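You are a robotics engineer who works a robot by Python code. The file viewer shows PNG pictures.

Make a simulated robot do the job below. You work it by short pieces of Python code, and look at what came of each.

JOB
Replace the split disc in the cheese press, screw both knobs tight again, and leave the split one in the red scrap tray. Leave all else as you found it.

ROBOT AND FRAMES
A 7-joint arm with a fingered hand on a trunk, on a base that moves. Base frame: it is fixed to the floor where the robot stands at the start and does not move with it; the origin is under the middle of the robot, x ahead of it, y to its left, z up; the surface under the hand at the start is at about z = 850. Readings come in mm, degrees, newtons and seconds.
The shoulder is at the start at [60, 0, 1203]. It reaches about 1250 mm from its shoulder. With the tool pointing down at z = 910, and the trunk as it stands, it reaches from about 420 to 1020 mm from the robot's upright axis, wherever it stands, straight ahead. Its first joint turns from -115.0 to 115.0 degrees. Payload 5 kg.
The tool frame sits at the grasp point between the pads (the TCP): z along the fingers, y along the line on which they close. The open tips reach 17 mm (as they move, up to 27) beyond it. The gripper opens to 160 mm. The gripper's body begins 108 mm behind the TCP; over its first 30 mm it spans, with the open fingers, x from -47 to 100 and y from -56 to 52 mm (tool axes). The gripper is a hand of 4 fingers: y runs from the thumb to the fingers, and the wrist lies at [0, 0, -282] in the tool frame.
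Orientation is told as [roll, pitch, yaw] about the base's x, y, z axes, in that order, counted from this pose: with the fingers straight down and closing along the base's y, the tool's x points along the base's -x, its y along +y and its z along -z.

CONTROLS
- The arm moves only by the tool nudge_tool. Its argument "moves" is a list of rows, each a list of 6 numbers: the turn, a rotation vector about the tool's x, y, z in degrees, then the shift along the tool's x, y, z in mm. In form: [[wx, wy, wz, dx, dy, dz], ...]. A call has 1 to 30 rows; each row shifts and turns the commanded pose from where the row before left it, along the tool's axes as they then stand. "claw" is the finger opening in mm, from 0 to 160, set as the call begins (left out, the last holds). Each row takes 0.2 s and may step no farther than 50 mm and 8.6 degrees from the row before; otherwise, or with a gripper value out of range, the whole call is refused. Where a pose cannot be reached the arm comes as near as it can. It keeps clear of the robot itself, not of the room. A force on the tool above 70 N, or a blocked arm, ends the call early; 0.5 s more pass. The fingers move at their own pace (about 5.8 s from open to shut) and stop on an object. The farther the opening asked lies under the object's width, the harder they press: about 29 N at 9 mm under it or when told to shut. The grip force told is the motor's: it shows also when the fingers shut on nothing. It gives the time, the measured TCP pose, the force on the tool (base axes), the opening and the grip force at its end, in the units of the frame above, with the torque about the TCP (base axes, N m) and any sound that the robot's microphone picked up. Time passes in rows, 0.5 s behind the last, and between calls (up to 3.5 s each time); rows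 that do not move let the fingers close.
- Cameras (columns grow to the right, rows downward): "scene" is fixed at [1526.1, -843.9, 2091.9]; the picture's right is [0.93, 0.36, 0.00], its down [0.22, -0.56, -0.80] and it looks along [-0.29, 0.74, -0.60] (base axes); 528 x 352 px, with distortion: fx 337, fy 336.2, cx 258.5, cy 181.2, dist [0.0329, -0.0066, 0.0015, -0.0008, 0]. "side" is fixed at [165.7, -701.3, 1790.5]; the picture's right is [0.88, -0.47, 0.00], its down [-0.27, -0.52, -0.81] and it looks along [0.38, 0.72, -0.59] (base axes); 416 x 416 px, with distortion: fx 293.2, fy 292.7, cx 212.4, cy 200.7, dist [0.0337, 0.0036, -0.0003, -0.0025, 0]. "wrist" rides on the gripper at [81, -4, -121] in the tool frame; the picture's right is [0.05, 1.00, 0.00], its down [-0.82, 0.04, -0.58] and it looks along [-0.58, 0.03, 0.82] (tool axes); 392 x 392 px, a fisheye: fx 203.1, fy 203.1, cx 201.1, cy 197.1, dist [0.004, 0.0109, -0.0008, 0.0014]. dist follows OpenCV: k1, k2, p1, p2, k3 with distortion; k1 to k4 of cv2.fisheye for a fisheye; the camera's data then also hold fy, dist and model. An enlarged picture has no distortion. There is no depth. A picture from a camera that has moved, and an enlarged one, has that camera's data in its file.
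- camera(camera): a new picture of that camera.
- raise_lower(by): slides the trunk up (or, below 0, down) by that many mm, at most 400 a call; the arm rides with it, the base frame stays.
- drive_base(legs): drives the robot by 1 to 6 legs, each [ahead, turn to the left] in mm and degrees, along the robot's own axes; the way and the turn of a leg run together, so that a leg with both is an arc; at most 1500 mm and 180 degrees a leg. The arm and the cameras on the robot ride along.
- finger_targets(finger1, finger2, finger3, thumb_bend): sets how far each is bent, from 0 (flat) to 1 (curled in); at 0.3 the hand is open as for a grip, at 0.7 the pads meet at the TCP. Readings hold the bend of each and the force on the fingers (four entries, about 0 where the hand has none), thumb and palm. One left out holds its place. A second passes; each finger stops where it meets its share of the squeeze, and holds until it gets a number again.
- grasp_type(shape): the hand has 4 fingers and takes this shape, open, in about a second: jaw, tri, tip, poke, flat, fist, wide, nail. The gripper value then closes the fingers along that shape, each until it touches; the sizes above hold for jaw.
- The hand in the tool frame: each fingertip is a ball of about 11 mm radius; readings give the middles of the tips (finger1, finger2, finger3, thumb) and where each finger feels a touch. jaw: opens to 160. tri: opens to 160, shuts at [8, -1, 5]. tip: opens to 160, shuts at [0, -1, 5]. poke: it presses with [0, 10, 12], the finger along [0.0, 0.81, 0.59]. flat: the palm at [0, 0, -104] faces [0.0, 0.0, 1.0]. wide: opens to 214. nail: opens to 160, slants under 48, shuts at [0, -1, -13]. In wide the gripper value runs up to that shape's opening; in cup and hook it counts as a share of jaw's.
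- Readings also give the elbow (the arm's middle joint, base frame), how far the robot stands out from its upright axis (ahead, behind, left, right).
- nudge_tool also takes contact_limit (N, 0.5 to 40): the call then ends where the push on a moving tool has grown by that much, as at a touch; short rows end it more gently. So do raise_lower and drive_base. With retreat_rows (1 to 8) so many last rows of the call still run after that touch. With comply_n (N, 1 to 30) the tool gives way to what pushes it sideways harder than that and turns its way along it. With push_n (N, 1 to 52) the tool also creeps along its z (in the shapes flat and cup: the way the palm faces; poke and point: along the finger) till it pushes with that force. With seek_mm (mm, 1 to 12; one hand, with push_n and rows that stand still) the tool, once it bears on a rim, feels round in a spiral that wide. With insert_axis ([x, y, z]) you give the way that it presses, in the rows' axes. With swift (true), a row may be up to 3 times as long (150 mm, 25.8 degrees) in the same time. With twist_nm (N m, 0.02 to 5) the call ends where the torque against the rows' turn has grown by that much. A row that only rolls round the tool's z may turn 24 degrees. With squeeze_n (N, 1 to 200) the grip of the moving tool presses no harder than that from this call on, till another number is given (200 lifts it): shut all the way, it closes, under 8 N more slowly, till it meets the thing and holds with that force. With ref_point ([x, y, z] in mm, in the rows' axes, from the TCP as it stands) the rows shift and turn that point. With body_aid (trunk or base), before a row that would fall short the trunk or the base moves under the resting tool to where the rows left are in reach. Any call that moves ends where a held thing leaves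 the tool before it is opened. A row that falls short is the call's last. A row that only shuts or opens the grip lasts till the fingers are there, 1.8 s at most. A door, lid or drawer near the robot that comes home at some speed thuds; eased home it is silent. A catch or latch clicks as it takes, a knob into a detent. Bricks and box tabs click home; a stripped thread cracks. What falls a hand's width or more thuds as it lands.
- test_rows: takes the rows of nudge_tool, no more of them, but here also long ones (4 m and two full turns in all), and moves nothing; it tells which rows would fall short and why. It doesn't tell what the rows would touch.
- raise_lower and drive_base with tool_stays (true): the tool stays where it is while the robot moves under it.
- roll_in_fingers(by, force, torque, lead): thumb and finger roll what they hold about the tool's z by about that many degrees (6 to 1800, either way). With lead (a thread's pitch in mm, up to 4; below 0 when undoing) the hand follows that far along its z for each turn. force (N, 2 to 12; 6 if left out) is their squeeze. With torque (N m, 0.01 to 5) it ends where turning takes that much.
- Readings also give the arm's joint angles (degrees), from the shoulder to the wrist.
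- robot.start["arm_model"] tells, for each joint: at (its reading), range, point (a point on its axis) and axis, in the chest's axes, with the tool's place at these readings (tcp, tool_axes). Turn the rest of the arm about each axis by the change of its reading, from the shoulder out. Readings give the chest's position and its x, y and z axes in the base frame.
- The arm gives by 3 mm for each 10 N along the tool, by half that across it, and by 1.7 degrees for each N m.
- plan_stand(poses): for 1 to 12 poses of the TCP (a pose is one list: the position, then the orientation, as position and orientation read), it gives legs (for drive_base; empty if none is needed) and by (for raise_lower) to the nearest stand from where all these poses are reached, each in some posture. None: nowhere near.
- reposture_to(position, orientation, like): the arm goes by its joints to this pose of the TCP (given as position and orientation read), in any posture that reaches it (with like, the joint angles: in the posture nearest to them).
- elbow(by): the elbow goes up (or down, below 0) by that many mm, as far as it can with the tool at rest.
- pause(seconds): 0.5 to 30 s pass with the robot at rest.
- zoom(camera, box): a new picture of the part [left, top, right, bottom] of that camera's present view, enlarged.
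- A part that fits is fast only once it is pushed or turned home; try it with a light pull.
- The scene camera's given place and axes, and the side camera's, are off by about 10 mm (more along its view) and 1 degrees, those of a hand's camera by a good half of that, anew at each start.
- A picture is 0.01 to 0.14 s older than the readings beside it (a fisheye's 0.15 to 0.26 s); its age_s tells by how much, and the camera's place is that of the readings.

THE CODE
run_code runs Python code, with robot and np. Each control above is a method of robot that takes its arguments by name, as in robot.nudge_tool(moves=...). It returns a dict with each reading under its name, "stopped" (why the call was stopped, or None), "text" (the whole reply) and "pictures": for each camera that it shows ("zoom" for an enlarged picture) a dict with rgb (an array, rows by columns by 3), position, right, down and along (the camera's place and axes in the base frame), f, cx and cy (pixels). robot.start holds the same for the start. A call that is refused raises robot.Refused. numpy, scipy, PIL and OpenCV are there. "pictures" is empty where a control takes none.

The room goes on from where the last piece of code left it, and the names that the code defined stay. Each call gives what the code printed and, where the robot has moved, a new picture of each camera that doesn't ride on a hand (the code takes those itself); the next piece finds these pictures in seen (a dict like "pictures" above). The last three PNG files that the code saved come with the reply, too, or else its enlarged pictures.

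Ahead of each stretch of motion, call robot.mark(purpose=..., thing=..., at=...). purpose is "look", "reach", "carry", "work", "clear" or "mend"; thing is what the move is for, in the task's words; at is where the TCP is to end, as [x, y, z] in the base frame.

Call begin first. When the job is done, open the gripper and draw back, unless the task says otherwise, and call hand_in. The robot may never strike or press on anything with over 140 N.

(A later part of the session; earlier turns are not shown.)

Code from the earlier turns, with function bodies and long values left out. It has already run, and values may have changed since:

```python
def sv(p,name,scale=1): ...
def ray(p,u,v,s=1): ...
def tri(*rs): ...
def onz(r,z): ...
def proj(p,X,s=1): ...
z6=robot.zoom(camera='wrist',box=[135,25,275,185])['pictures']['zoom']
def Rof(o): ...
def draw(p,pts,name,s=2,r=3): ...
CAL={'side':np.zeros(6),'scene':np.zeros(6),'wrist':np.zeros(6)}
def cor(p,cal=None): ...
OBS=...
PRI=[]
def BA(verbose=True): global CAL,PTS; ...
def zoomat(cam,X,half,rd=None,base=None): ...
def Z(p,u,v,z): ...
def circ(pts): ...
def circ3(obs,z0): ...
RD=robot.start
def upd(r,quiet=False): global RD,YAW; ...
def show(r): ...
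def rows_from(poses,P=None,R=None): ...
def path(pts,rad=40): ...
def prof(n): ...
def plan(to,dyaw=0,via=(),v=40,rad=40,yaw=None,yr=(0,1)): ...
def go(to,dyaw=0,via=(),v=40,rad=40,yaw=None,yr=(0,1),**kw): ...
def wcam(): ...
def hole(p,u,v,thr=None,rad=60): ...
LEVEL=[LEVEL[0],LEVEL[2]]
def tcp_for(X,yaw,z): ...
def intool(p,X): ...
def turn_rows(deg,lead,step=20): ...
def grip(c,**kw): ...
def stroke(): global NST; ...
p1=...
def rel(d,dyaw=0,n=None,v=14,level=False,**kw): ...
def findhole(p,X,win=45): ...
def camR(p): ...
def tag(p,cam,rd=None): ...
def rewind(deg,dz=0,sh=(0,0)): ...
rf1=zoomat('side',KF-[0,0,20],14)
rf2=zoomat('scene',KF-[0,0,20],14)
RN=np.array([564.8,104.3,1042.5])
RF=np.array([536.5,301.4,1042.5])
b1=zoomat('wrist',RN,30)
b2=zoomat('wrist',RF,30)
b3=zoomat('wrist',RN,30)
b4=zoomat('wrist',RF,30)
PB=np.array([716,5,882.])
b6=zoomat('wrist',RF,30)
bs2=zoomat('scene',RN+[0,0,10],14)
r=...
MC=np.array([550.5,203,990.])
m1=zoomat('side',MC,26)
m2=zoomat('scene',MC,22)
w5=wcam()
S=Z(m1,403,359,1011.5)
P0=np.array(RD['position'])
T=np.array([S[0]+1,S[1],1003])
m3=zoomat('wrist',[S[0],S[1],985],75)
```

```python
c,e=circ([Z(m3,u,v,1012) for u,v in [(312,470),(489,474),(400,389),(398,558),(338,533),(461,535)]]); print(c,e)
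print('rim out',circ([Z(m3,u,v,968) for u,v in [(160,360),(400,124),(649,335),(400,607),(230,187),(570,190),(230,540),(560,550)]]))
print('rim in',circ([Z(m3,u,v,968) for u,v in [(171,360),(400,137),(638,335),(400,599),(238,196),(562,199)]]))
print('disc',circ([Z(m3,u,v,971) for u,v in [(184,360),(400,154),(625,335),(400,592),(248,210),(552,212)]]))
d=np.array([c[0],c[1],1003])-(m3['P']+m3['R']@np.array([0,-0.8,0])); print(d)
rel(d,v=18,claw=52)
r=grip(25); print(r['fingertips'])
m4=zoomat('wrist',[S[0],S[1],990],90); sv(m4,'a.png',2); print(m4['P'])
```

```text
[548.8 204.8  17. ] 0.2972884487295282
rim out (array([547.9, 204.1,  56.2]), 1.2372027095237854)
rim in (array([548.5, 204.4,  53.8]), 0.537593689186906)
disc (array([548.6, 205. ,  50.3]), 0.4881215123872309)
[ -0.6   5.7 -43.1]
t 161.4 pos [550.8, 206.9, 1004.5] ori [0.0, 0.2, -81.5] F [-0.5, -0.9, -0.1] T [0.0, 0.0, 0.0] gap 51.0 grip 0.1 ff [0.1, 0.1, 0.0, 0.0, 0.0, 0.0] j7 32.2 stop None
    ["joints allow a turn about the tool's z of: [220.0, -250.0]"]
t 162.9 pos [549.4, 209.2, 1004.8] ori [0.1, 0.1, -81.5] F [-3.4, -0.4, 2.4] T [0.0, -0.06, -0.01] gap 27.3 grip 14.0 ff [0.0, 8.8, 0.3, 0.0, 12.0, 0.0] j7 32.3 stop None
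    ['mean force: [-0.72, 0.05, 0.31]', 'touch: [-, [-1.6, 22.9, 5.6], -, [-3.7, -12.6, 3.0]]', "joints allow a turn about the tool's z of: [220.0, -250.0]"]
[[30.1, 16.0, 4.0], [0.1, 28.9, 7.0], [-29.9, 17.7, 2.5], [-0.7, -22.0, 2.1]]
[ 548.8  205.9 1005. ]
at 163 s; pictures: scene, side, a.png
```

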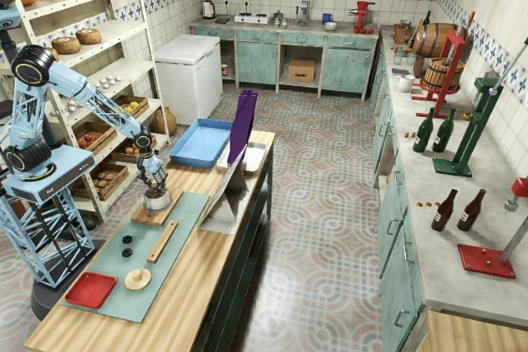

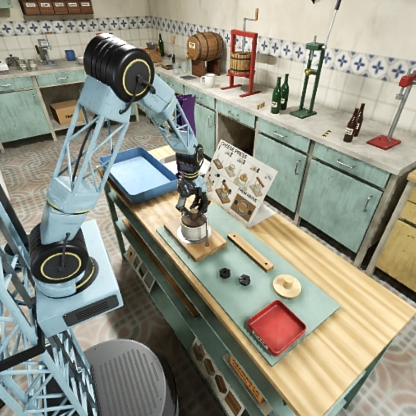

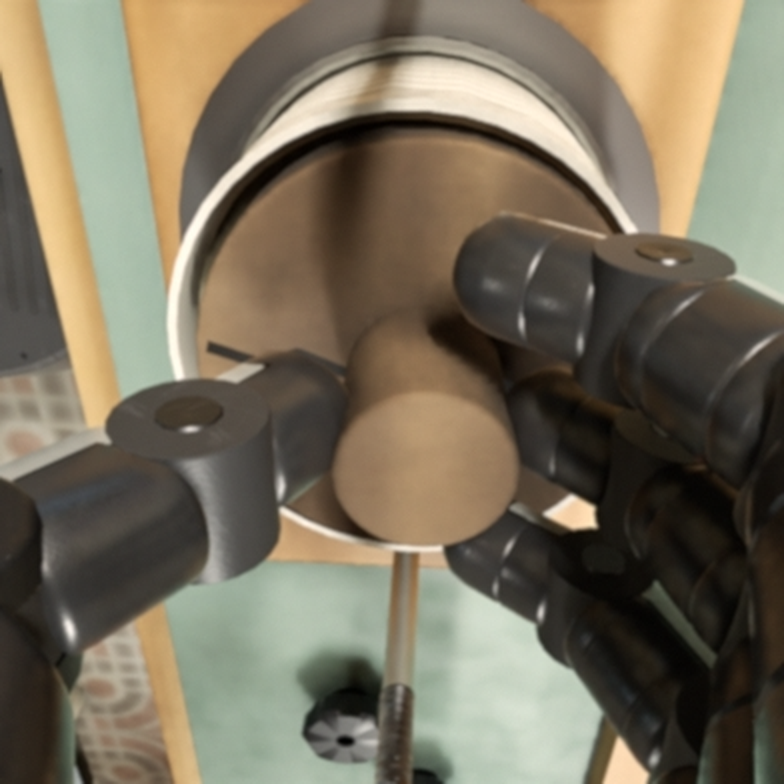

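```python
tr=[Z(z6,u,v,888) for u,v in [(145,160),(412,128),(425,470),(207,492)]]; TR=np.mean(tr,0); print(tr,TR)
robot.mark(purpose='carry',thing='split disc',at=[TR[0],TR[1],916])
r=upd(robot.nudge_tool(moves=[[0,0,0,0,-3.5,-1],[0,0,0,0,-1,-4]]+[[0,0,0,0,0,-5]]*4,contact_limit=7)); print(r['fingertips'])
m5=zoomat('wrist',[S[0],S[1],1010],90); sv(m5,'a.png',2)
m6=zoomat('scene',MC-[0,0,20],25); sv(m6,'b.png',2)
m7=zoomat('side',MC-[0,0,20],26); sv(m7,'c.png',2)
```

```text
[array([ 533.6, -403.2,  888. ]), array([ 515.2, -273.3,  888. ]), array([ 662.3, -252.5,  888. ]), array([ 681.6, -384.8,  888. ])] [ 598.2 -328.5  888. ]
t 164.6 pos [544.4, 207.0, 1028.6] ori [0.0, 0.2, -81.5] F [-0.5, 0.4, -0.6] T [-0.01, -0.03, -0.01] gap 26.4 grip 4.4 ff [0.1, 3.8, 0.0, 0.0, 3.8, 0.0] j7 30.5 stop None
    ['touch: [-, [-1.4, 20.3, 5.9], -, [-3.0, -13.7, 4.1]]', "joints allow a turn about the tool's z of: [220.0, -250.0]"]
[[30.0, 18.9, 4.9], [-1.1, 28.0, 7.1], [-30.3, 21.7, 5.3], [-0.7, -25.2, 4.9]]
at 165 s; pictures: scene, side, a.png, b.png, c.png
```

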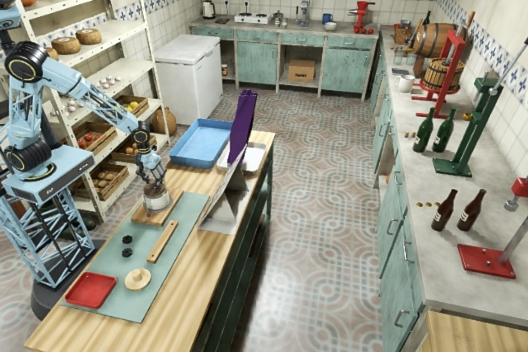

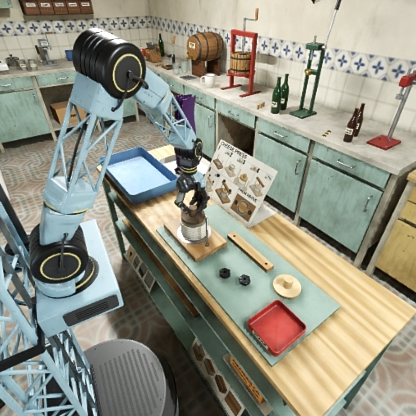

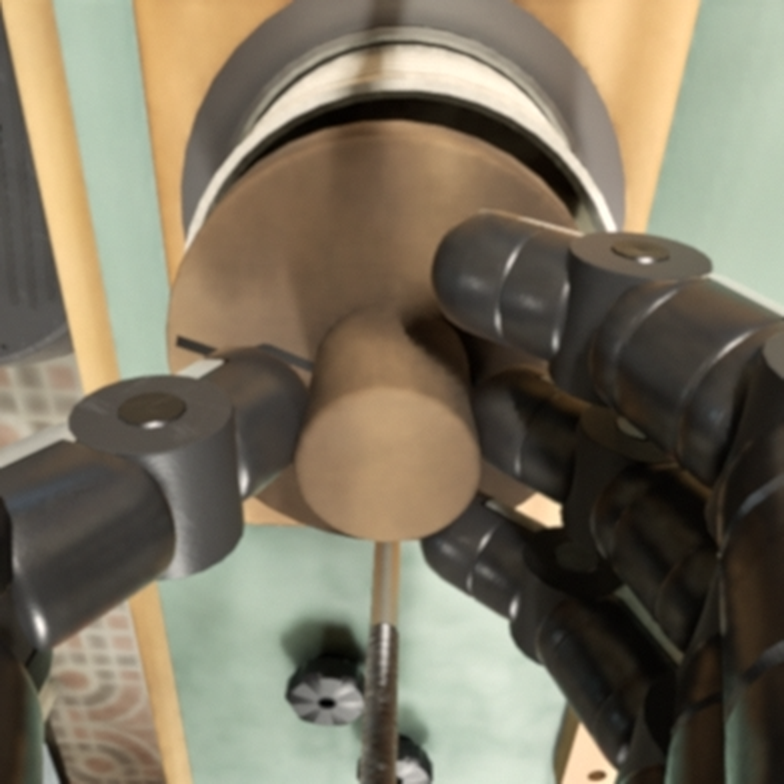

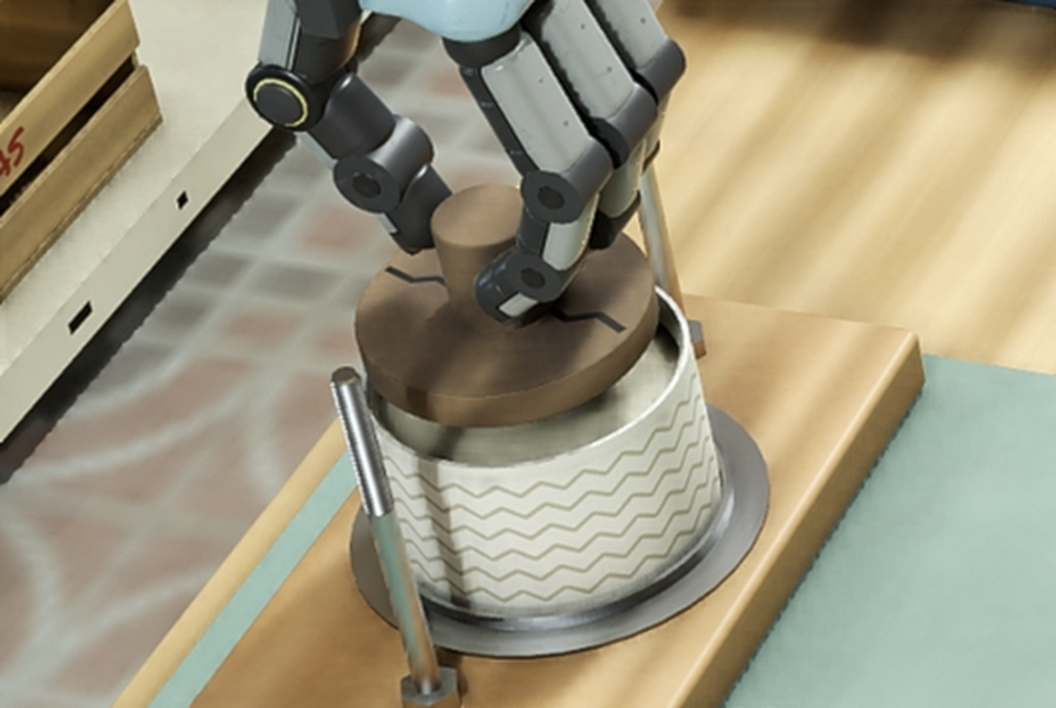

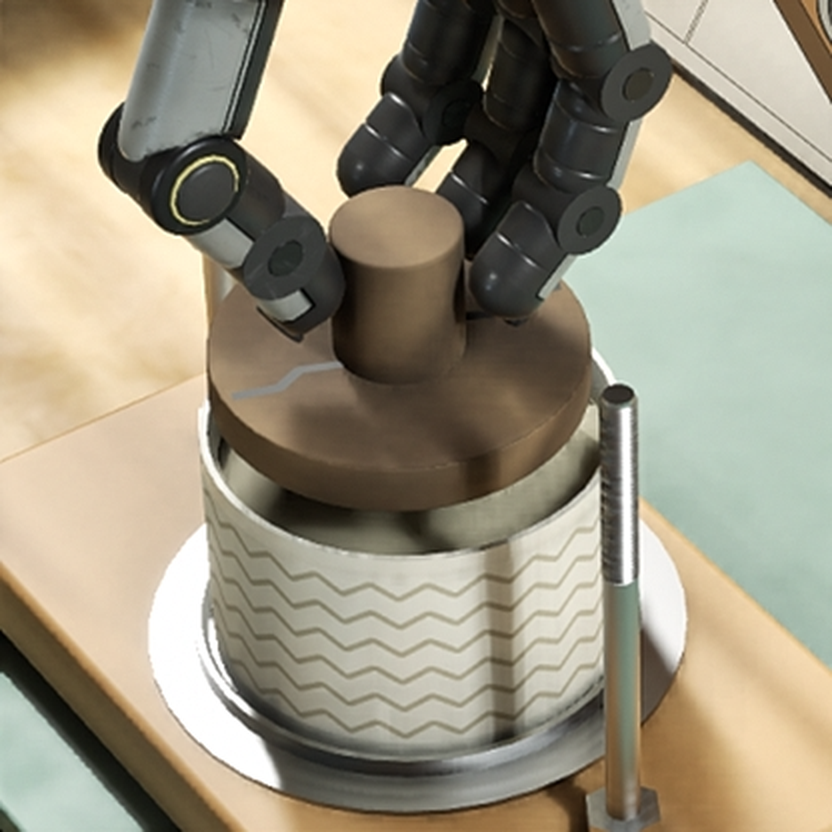

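```python
r=upd(robot.nudge_tool(moves=[[0,0,0,0,0,-3]]*4,claw=16)); print(r['fingertips'])
m5=zoomat('wrist',[S[0],S[1],1020],90); sv(m5,'a.png',2)
if r['grip_force']>6 and r['finger forces'][4]>6:
    P0=np.array(RD['position']); T=np.array([TR[0]-3,TR[1]+1,916])
    go(T+[0,0,32],0,via=[P0+[0,0,105],[565,20,1140],T+[0,0,120]],rad=50,v=36)
    print(RD['fingertips'])
    sv(zoomat('scene',T,30),'b.png',2); sv(wcam(),'c.png',2)
```

```text
t 165.9 pos [547.1, 206.7, 1040.4] ori [0.1, 0.2, -81.5] F [0.0, -0.2, -1.2] T [-0.02, 0.02, 0.0] gap 21.3 grip 18.3 ff [0.0, 13.8, 3.8, 0.0, 14.2, 0.0] j7 29.6 stop None
    ['touch: [-, [-2.1, 24.3, 7.4], [-22.5, 13.1, 4.4], [-2.5, -10.0, 4.1]]', "joints allow a turn about the tool's z of: [220.0, -250.0]"]
[[29.5, 9.5, 2.8], [-0.1, 31.0, 8.1], [-29.9, 14.0, 4.0], [-0.3, -20.0, 3.8]]
t 170.8 pos [594.0, -326.8, 949.7] ori [0.0, 0.0, -81.5] F [0.6, 0.5, -0.4] T [0.04, 0.0, 0.01] gap 20.6 grip 15.2 ff [0.0, 11.9, 1.0, 0.1, 11.9, 0.0] j7 -28.5 stop None
    ['touch: [-, [-2.8, 22.1, 7.6], [-20.0, 14.6, 5.8], [-3.7, -12.4, 4.2]]', "joints allow a turn about the tool's z of: [260.0, -180.0]"]
[[29.9, 11.8, 3.4], [0.4, 29.3, 7.2], [-29.9, 16.8, 4.8], [0.0, -21.3, 4.1]]
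at 171 s; pictures: scene, side, a.png, b.png, c.png
```

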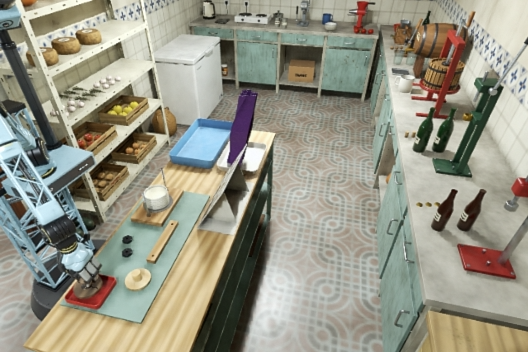

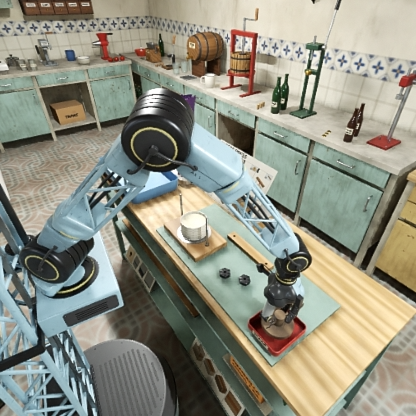

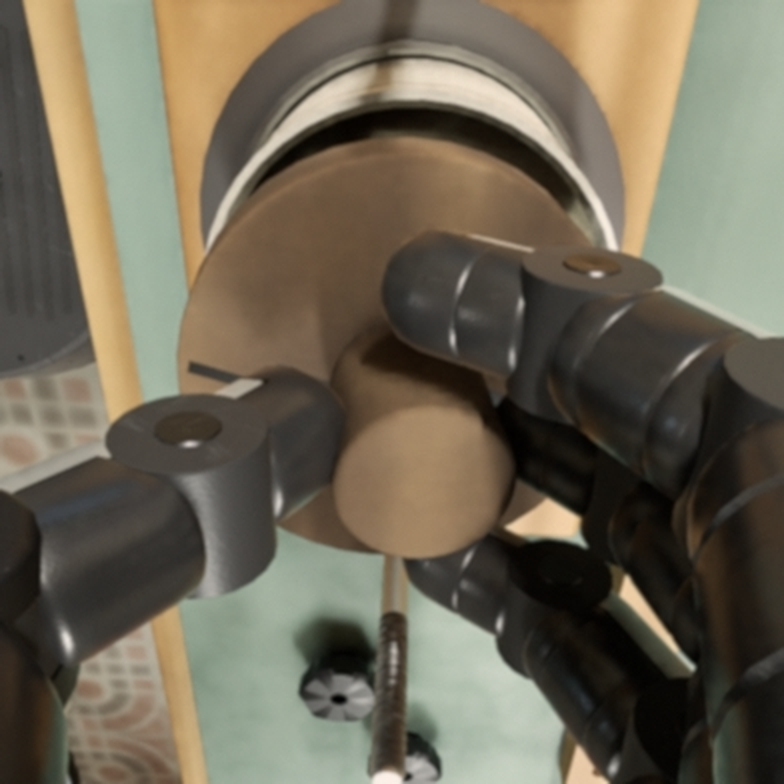

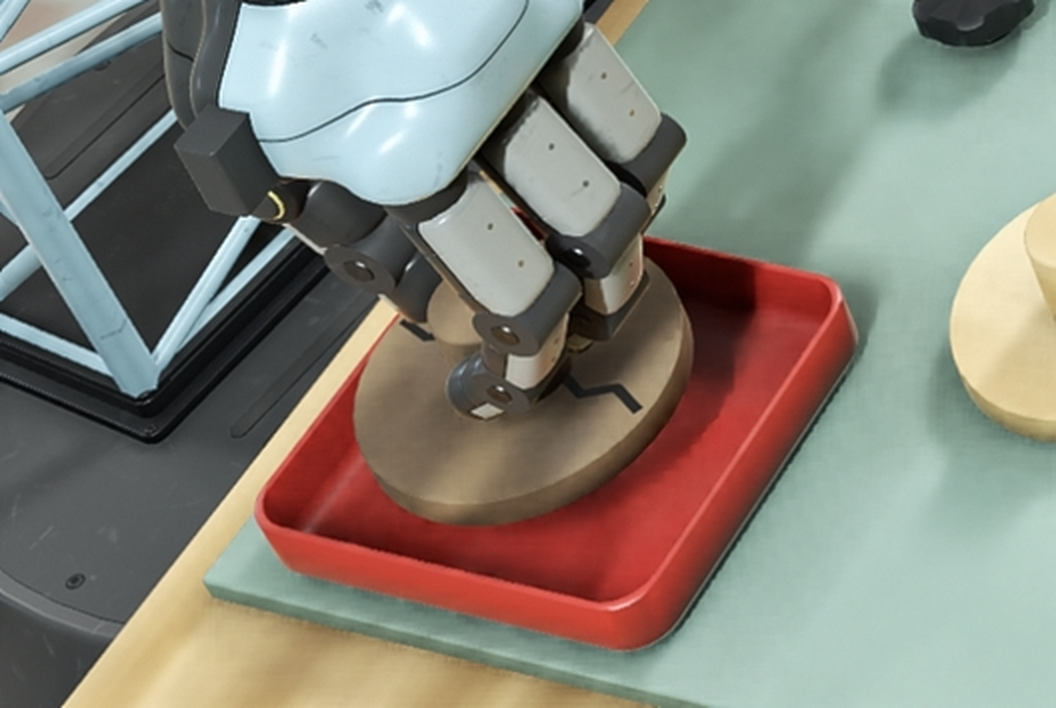

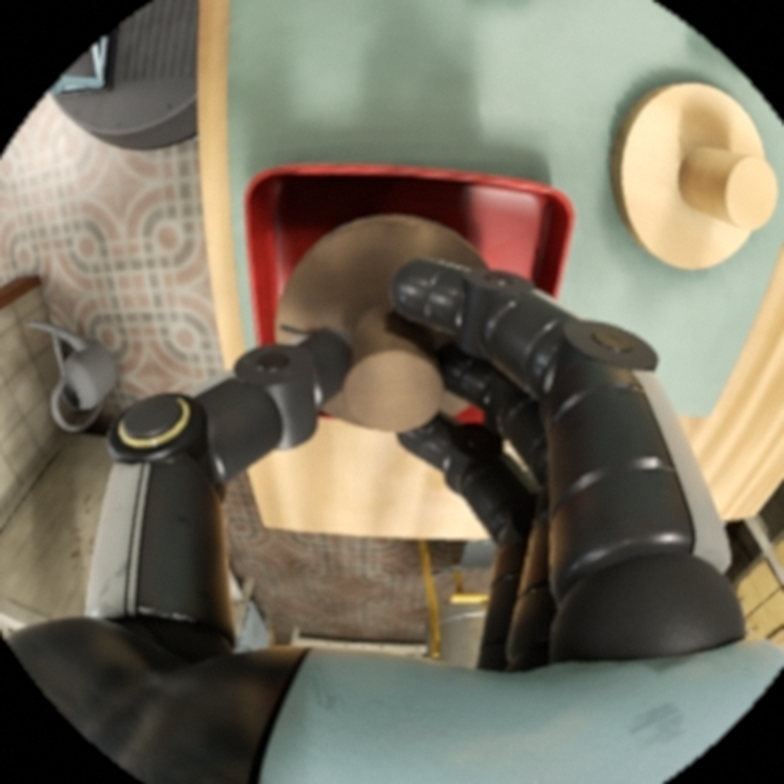

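```python
n0=zoomat('wrist',PTS['stem'],25)
r=upd(robot.nudge_tool(moves=[[0,0,0,0,0,5]]*5+[[0,0,0,0,0,2]]*9,contact_limit=2.5))
if r['stopped'] and r['position'][2]<922:
    robot.mark(purpose='clear',thing='split disc',at=[r['position'][0],r['position'][1],965])
    grip(54)
    upd(robot.nudge_tool(moves=[[0,0,0,0,0,-d] for d in (12,24,14)]))
    ND=PTS['stem'].copy(); T=np.array([ND[0]+1,ND[1],912])
    robot.mark(purpose='reach',thing='new disc',at=T.tolist())
    upd(robot.grasp_type(shape='tip'))
    go(T+[0,0,48],0,via=[T+[-30,-25,62]],rad=60,v=16,claw=58)
    n1=zoomat('wrist',ND-[0,0,20],75); draw(cor(n1),[ND],'a.png'); print(n1['P'])
m8=zoomat('scene',MC-[0,0,30],18); sv(m8,'b.png',2)
m9=zoomat('side',MC-[0,0,30],20); sv(m9,'c.png',2)
```

```text
t 173.4 pos [595.5, -328.6, 915.6] ori [0.1, -0.1, -81.4] F [0.6, -0.4, 0.2] T [0.01, -0.07, 0.0] gap 20.6 grip 14.5 ff [0.0, 12.0, 0.7, 0.0, 12.0, 0.1] j7 -27.9 stop stopped in row 11: the force on the tool changed by as much as was asked; the commanded pose now lies on the row's line, as far along as the tool got
    ['touch: [-, [-2.0, 20.9, 7.2], [-20.0, 13.3, 6.0], [-3.4, -13.3, 3.5]]', "joints allow a turn about the tool's z of: [260.0, -180.0]"]
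t 175.3 pos [595.3, -328.6, 915.6] ori [0.0, -0.1, -81.4] F [0.0, -0.1, -0.3] T [0.01, -0.02, 0.03] gap 54.2 grip 0.3 ff [0.1, 0.1, 0.0, 0.1, 0.0, 0.0] j7 -27.9 stop None
    ['mean force: [0.33, 0.08, 0.27]', "joints allow a turn about the tool's z of: [260.0, -180.0]"]
t 176.4 pos [593.5, -326.8, 966.2] ori [0.1, -0.1, -81.4] F [0.3, 1.1, -0.2] T [-0.02, -0.01, 0.01] gap 53.9 grip 0.2 ff [0.1, 0.0, 0.0, 0.1, 0.0, 0.1] j7 -29.1 stop None
    ["joints allow a turn about the tool's z of: [260.0, -180.0]"]
t 177.3 pos [593.5, -326.8, 966.0] ori [0.0, -0.1, -81.4] F [0.4, -0.2, -0.3] T [0.0, 0.02, 0.0] gap 159.8 grip 0.1 ff [0.0, 0.0, 0.1, 0.0, 0.0, 0.0] j7 -29.1 stop None
t 180.7 pos [737.5, -218.2, 959.6] ori [-0.2, -0.1, -81.6] F [0.5, 0.5, 0.7] T [-0.03, 0.04, -0.01] gap 57.4 grip 0.1 ff [0.1, 0.0, 0.0, 0.0, 0.1, 0.1] j7 -16.7 stop None
    ["joints allow a turn about the tool's z of: [240.0, -190.0]"]
[ 737.9 -219.1  960.7]
at 181 s; pictures: scene, side, a.png, b.png, c.png
```

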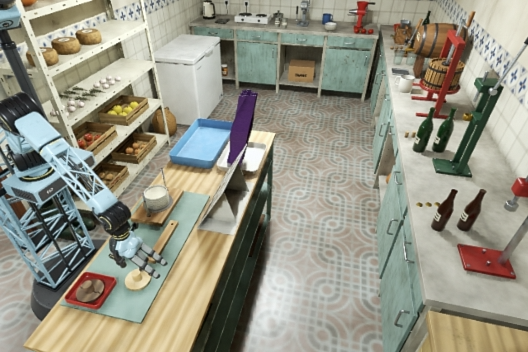

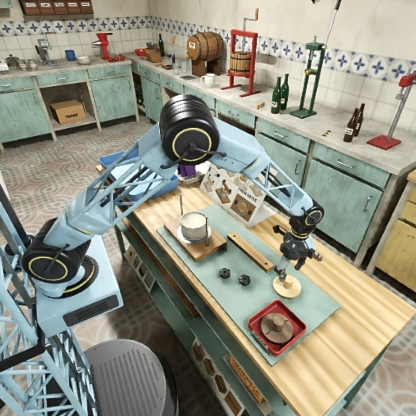

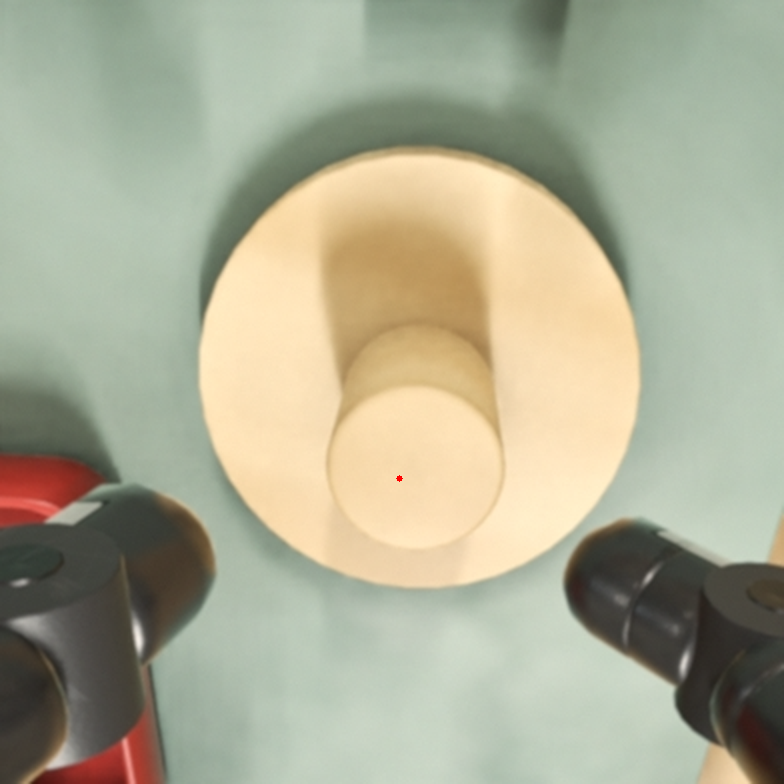

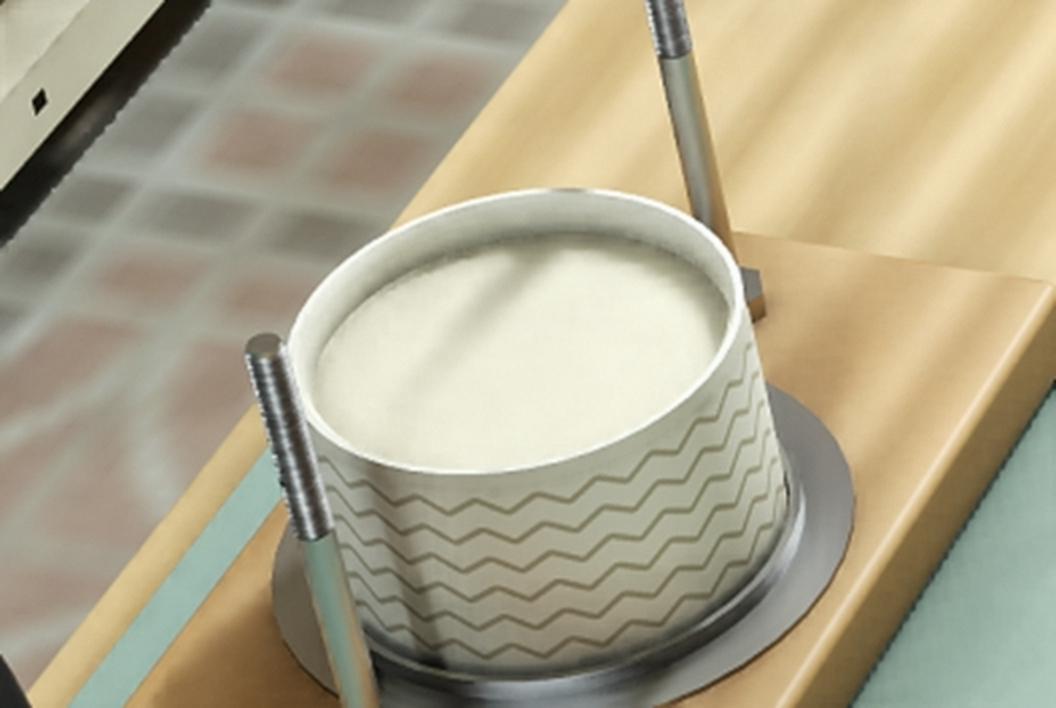

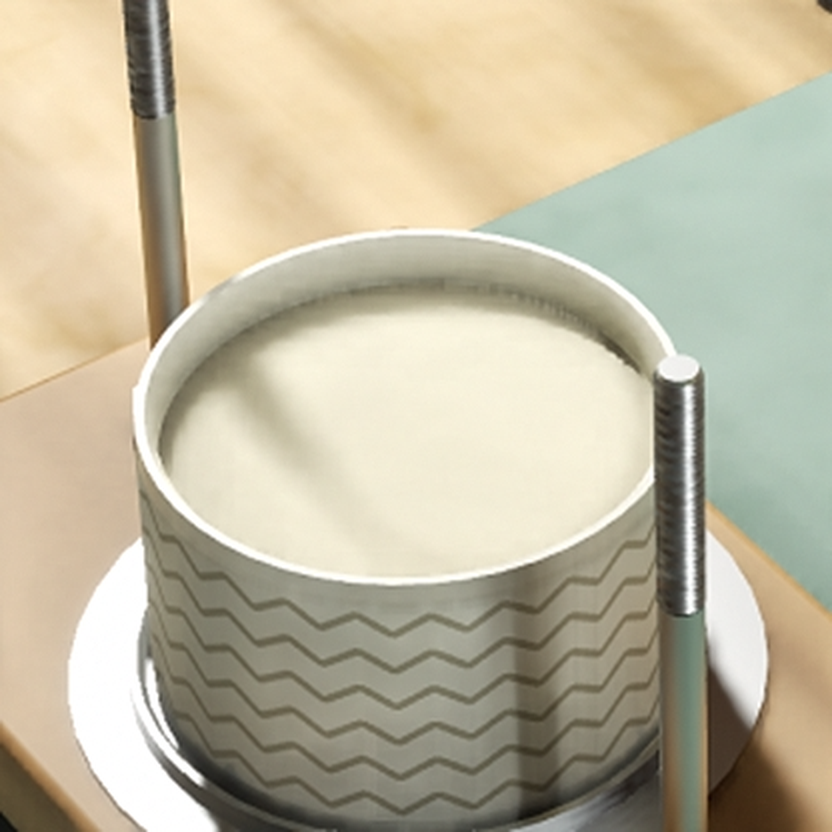

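```python
M,e=circ3([(m9,u,v) for u,v in [(133,410),(170,503),(260,562),(400,585),(540,561),(630,500),(190,305),(290,247),(420,228),(550,252),(640,312)]]+[(m8,u,v) for u,v in [(320,285),(400,227),(500,193),(570,188),(670,207),(735,265),(744,300),(715,370),(620,440),(480,473),(370,456)]],967); print('mould',M,e)
c,e=circ([Z(n1,u,v,920.5) for u,v in [(329,465),(503,467),(417,385),(415,548),(353,524),(478,524)]]); print(c,e)
c2,e=circ([Z(n1,u,v,879.5) for u,v in [(199,365),(640,375),(418,152),(415,588),(260,519),(575,524)]]); print(c2,e)
d=np.array([c[0],c[1],913])-(n1['P']+n1['R']@np.array([0.3,-0.8,0])); print(d)
rel(d,v=18,claw=50)
n2=zoomat('wrist',ND-[0,0,20],90); sv(n2,'a.png',2)
r=grip(24); print(r['fingertips'])
n3=zoomat('wrist',ND-[0,0,20],90); sv(n3,'b.png',2)
```

```text
mould [549.5 202.2 967.2  57.9] 1.134693470167356
[ 739.7 -215.4   17.2] 0.20364303075556833
[ 739.6 -215.7   51.4] 0.3225951074679614
[  2.6   3.5 -47.7]
t 182.0 pos [739.5, -215.3, 911.5] ori [-0.2, -0.1, -81.6] F [0.4, 0.3, 0.0] T [-0.03, -0.02, 0.0] gap 49.8 grip 0.0 ff [0.0, 0.0, 0.0, 0.1, 0.0, 0.1] j7 -15.9 stop None
    ["joints allow a turn about the tool's z of: [240.0, -190.0]"]
t 183.3 pos [739.6, -215.3, 911.1] ori [-0.1, -0.1, -81.6] F [0.0, 0.6, 0.0] T [-0.02, -0.03, -0.02] gap 32.1 grip 27.5 ff [0.1, 25.3, 0.0, 0.0, 25.3, 0.1] j7 -15.9 stop None
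    ['mean force: [0.15, -0.1, 0.06]', 'touch: [-, [0.3, 17.1, 5.4], -, [0.9, -17.8, 3.8]]', "joints allow a turn about the tool's z of: [240.0, -190.0]"]
[[30.4, 109.1, -2.4], [-0.1, 22.9, 5.5], [-29.7, 106.2, 0.3], [0.2, -27.6, 2.6]]
at 183 s; pictures: scene, side, a.png, b.png
```

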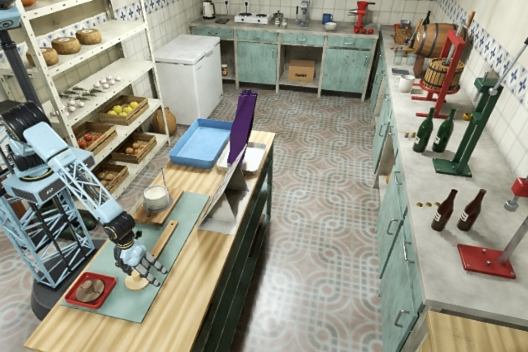

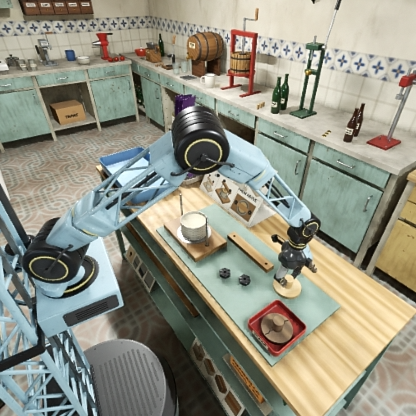

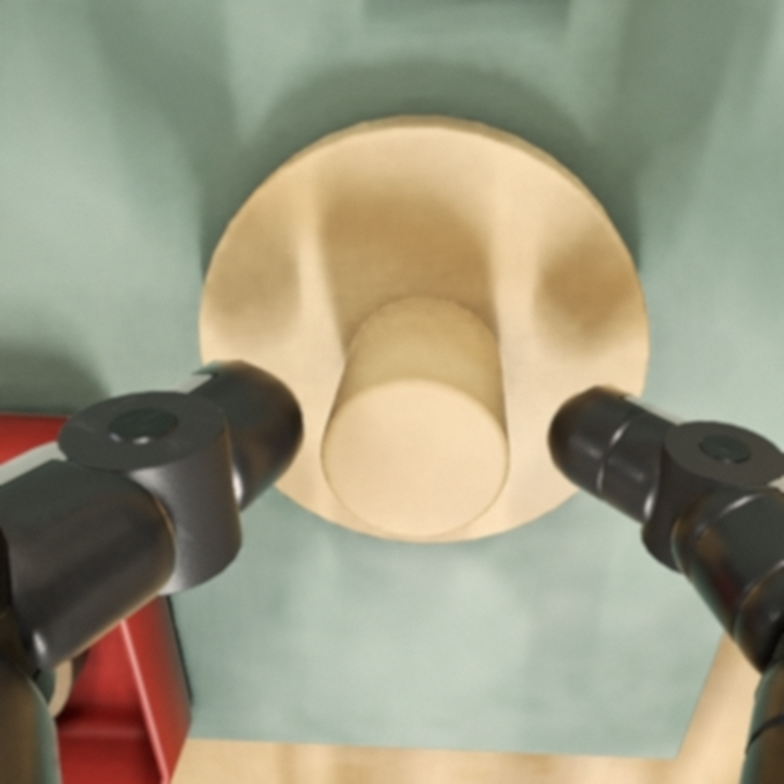

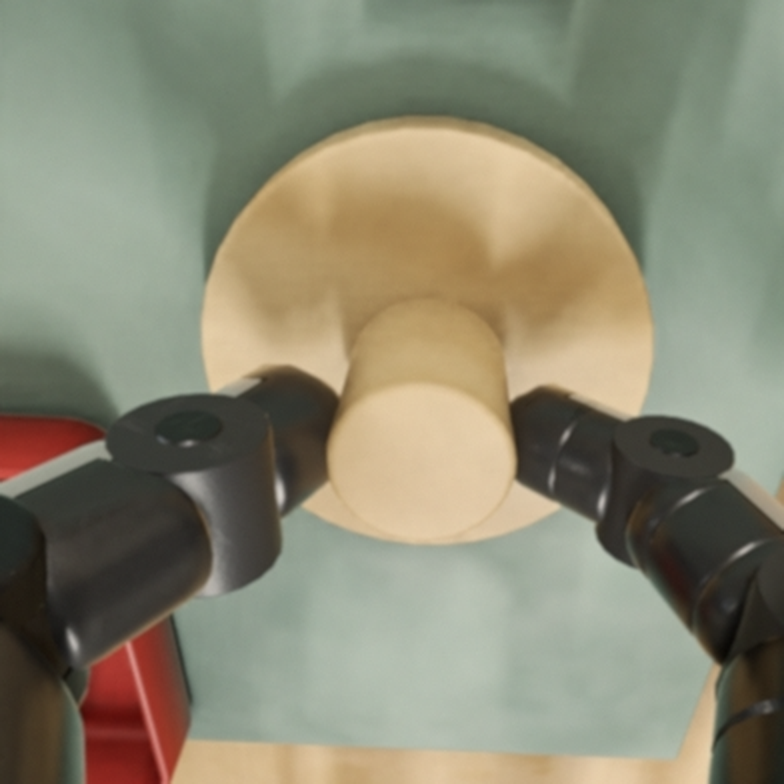

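```python
T=np.array([550.3,203,1003.])
robot.mark(purpose='carry',thing='new disc',at=T.tolist())
P0=np.array(RD['position'])
go(T+[0,0,19],0,via=[P0+[0,0,90],[640,-20,1135],T+[0,0,135]],rad=50,v=38)
print(RD['fingertips'])
n4=zoomat('wrist',[550,203,1000],90); sv(n4,'a.png',2)
n5=zoomat('scene',MC-[0,0,30],18); sv(n5,'b.png',2)
n6=zoomat('side',MC-[0,0,30],20); sv(n6,'c.png',2)
```

```text
t 187.8 pos [549.8, 204.2, 1022.4] ori [-0.1, 0.0, -81.7] F [-0.9, 0.4, -0.6] T [0.0, 0.01, 0.0] gap 31.8 grip 25.7 ff [0.0, 22.9, 0.0, 0.0, 23.0, 0.0] j7 27.4 stop None
    ['touch: [-, [0.7, 16.3, 5.2], -, [0.9, -17.0, 3.1]]', "joints allow a turn about the tool's z of: [220.0, -240.0]"]
[[29.7, 107.2, -1.2], [-0.3, 25.3, 5.5], [-30.3, 100.9, 2.8], [0.2, -27.6, 2.6]]
at 188 s; pictures: scene, side, a.png, b.png, c.png
```

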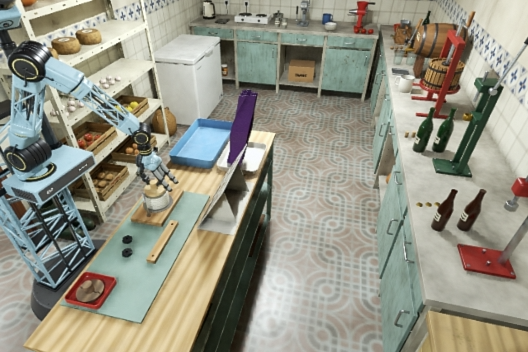

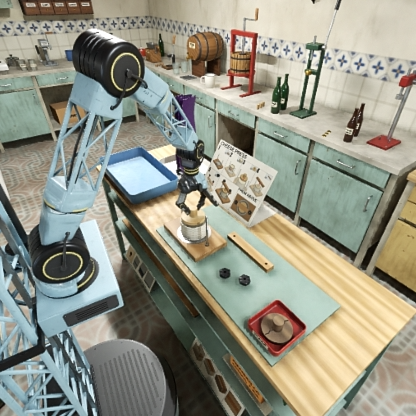

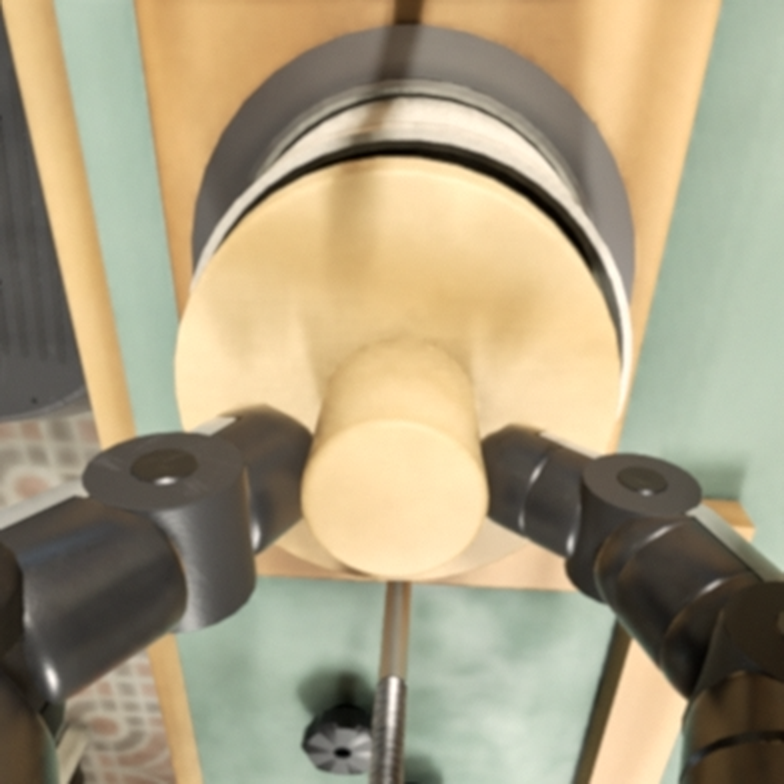

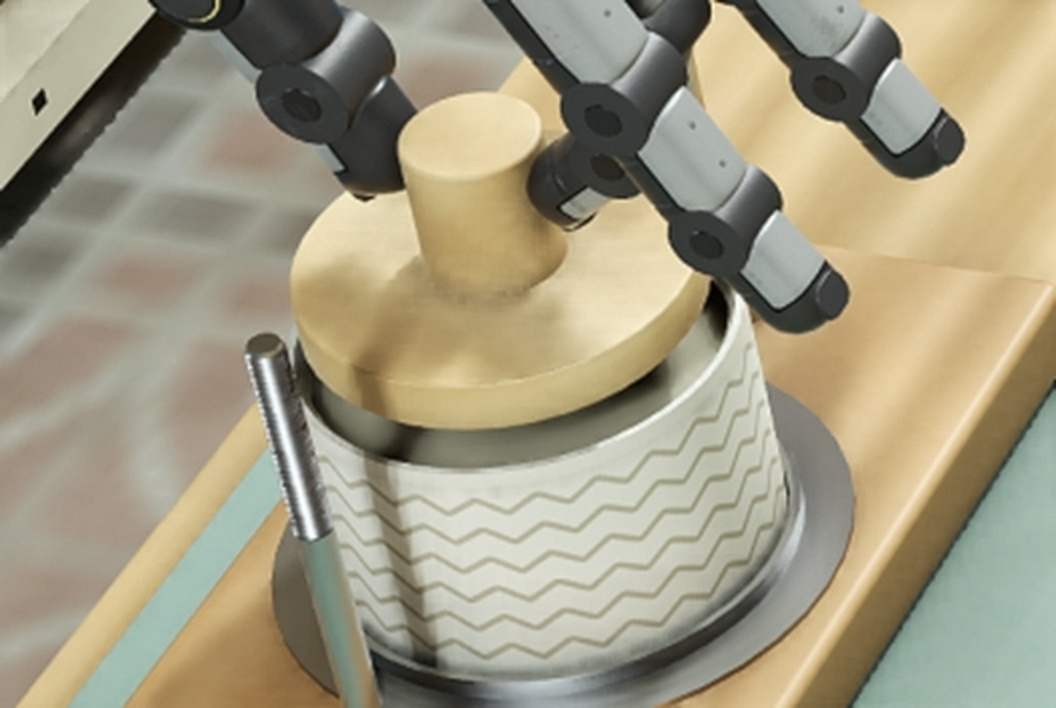

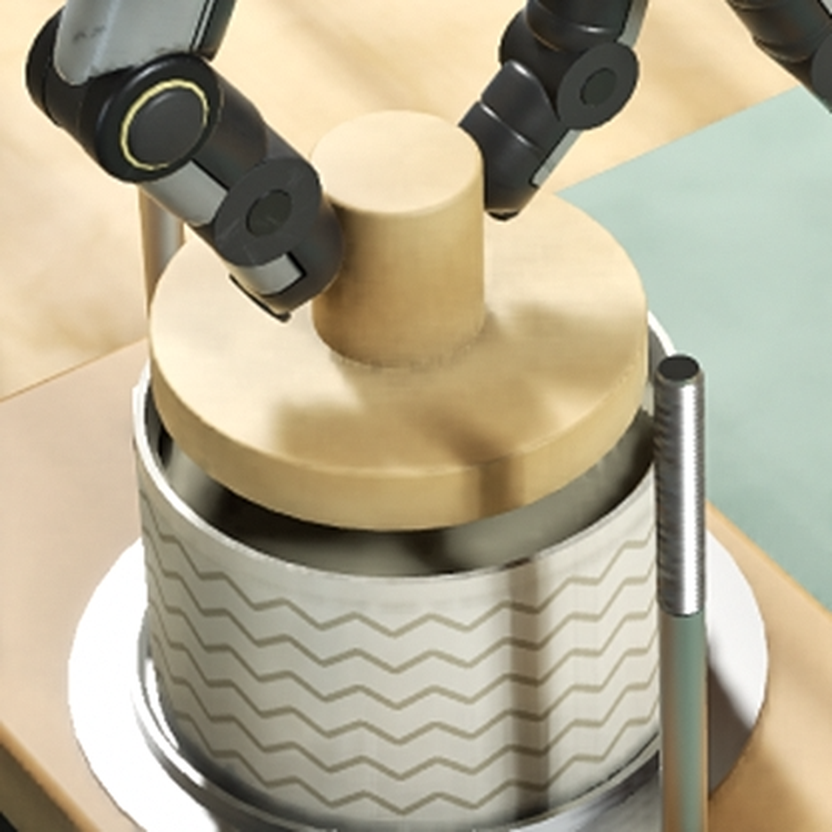

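```python
D,e=circ3([(n6,u,v) for u,v in [(149,320),(180,395),(280,456),(400,474),(520,455),(610,400),(647,315),(620,240),(560,195),(180,240)]]+[(n5,u,v) for u,v in [(290,285),(315,343),(390,381),(480,386),(590,357),(660,312),(320,215)]],990); print(D,e)
print('stem',tri(ray(cor(n6),398,161,2),ray(cor(n5),470,136,2)))
d=M[:2]-D[:2]; print(d)
dt=Rof(RD['orientation']).T@np.array([d[0],d[1],0])
if np.linalg.norm(d)<4:
    r=upd(robot.nudge_tool(moves=[[0,0,0,dt[0],dt[1],2]]+[[0,0,0,0,0,3]]*4+[[0,0,0,0,0,1.5]]*7,contact_limit=3))
    n5=zoomat('scene',MC-[0,0,30],18); sv(n5,'b.png',2)
    n6=zoomat('side',MC-[0,0,30],20); sv(n6,'c.png',2)
```

```text
[549.2 203.  990.7  52.2] 1.4498869246580313
stem (array([ 550.1,  202.1, 1030.7]), [0.4, 0.4])
[ 0.3 -0.8]
t 190.7 pos [551.9, 202.3, 1004.3] ori [0.1, 0.2, -81.5] F [0.5, 0.6, 1.2] T [0.0, -0.12, 0.03] gap 31.8 grip 25.3 ff [0.1, 23.4, 0.0, 0.0, 23.4, 0.1] j7 28.3 stop stopped in row 12: the force on the tool changed by as much as was asked; the commanded pose now lies on the row's line, as far along as the tool got
    ['touch: [-, [0.0, 17.2, 5.3], -, [0.7, -17.4, 3.8]]', "joints allow a turn about the tool's z of: [220.0, -240.0]"]
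at 191 s; pictures: scene, side, b.png, c.png
```

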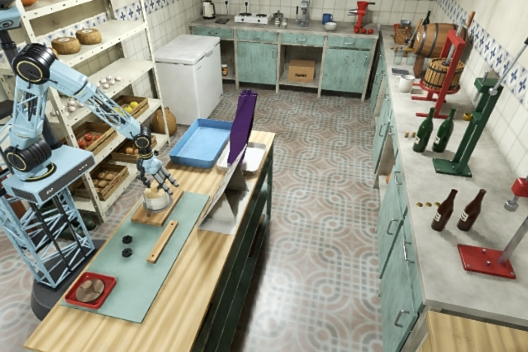

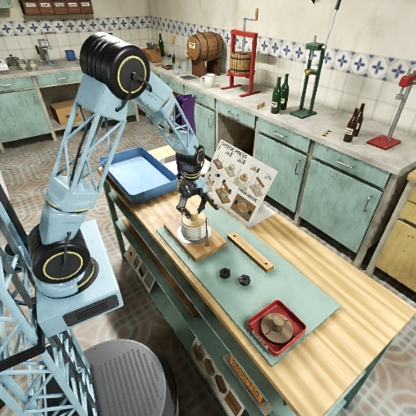

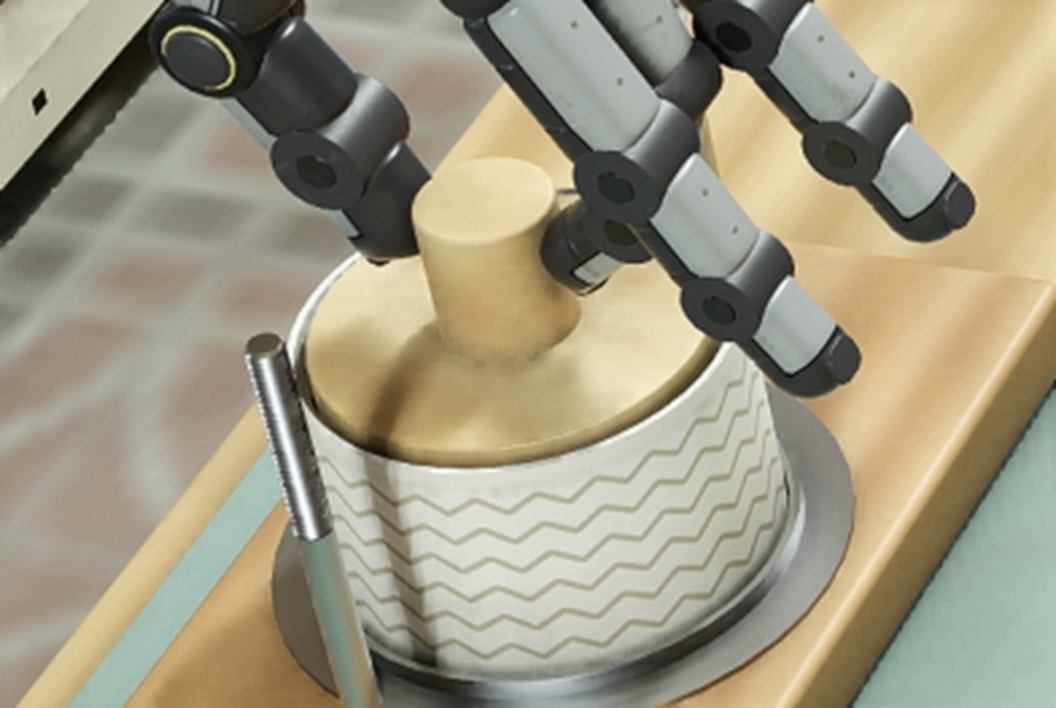

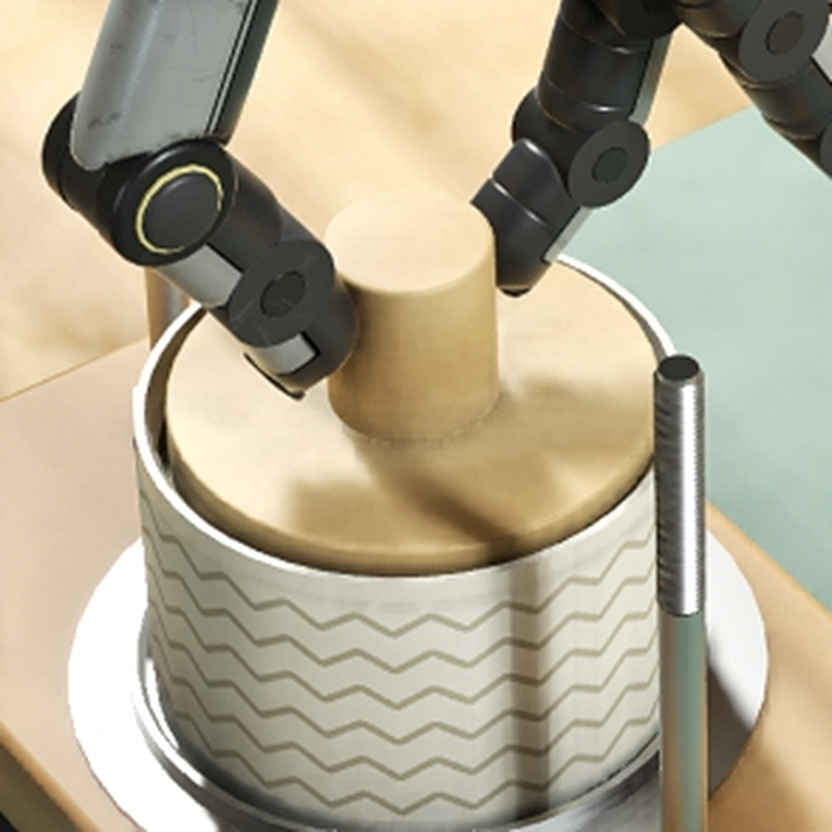

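```python
robot.mark(purpose='clear',thing='new disc',at=[551,203,1085])
grip(54)
upd(robot.nudge_tool(moves=[[0,0,0,0,0,-d] for d in (13,27,27,14)]))
hb=(Z(w5,391,69,884)+Z(w5,373,544,884))/2; print(hb)
T=np.array([716.4,2.5,882])
robot.mark(purpose='reach',thing='crossbar of the press',at=T.tolist())
upd(robot.grasp_type(shape='jaw'))
go(T+[0,0,42],0,via=[[680,70,1105],T+[0,0,130]],rad=70,v=27,claw=62)
w6=wcam(); sv(w6,'a.png',2)
h1=zoomat('wrist',Z(w5,391,69,884),25);h2=zoomat('wrist',Z(w5,373,544,884),25); sv(h1,'b.png',2);sv(h2,'c.png',2); print(h1['P'])
```

```text
t 192.4 pos [551.9, 202.2, 1004.1] ori [-0.1, 0.1, -81.6] F [0.1, 0.5, -1.1] T [0.03, -0.01, 0.0] gap 54.5 grip 0.0 ff [0.0, 0.0, 0.0, 0.0, 0.0, 0.0] j7 28.2 stop None
    ['mean force: [-0.14, 0.04, 0.57]', "joints allow a turn about the tool's z of: [220.0, -240.0]"]
t 193.7 pos [550.4, 202.9, 1082.1] ori [-0.1, 0.1, -81.6] F [-0.4, -0.6, -0.5] T [-0.02, 0.03, 0.0] gap 54.4 grip 0.0 ff [0.0, 0.0, 0.1, 0.1, 0.0, 0.0] j7 23.7 stop None
    ["joints allow a turn about the tool's z of: [160.0, -240.0]"]
[714.8   3.  884. ]
t 194.6 pos [549.7, 202.8, 1082.7] ori [-0.1, 0.1, -81.6] F [0.1, 0.5, -0.7] T [0.0, 0.05, -0.01] gap 159.4 grip 0.0 ff [0.0, 0.0, 0.0, 0.0, 0.0, 0.0] j7 23.6 stop None
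t 198.4 pos [719.4, 1.4, 924.8] ori [-0.2, 0.2, -81.6] F [-0.2, -0.2, 0.2] T [0.01, 0.01, -0.03] gap 62.9 grip 0.1 ff [0.0, 0.0, 0.0, 0.0, 0.0, 0.0] j7 5.0 stop None
    ["joints allow a turn about the tool's z of: [230.0, -210.0]"]
[720.   -0.5 924.6]
at 198 s; pictures: scene, side, a.png, b.png, c.png
```

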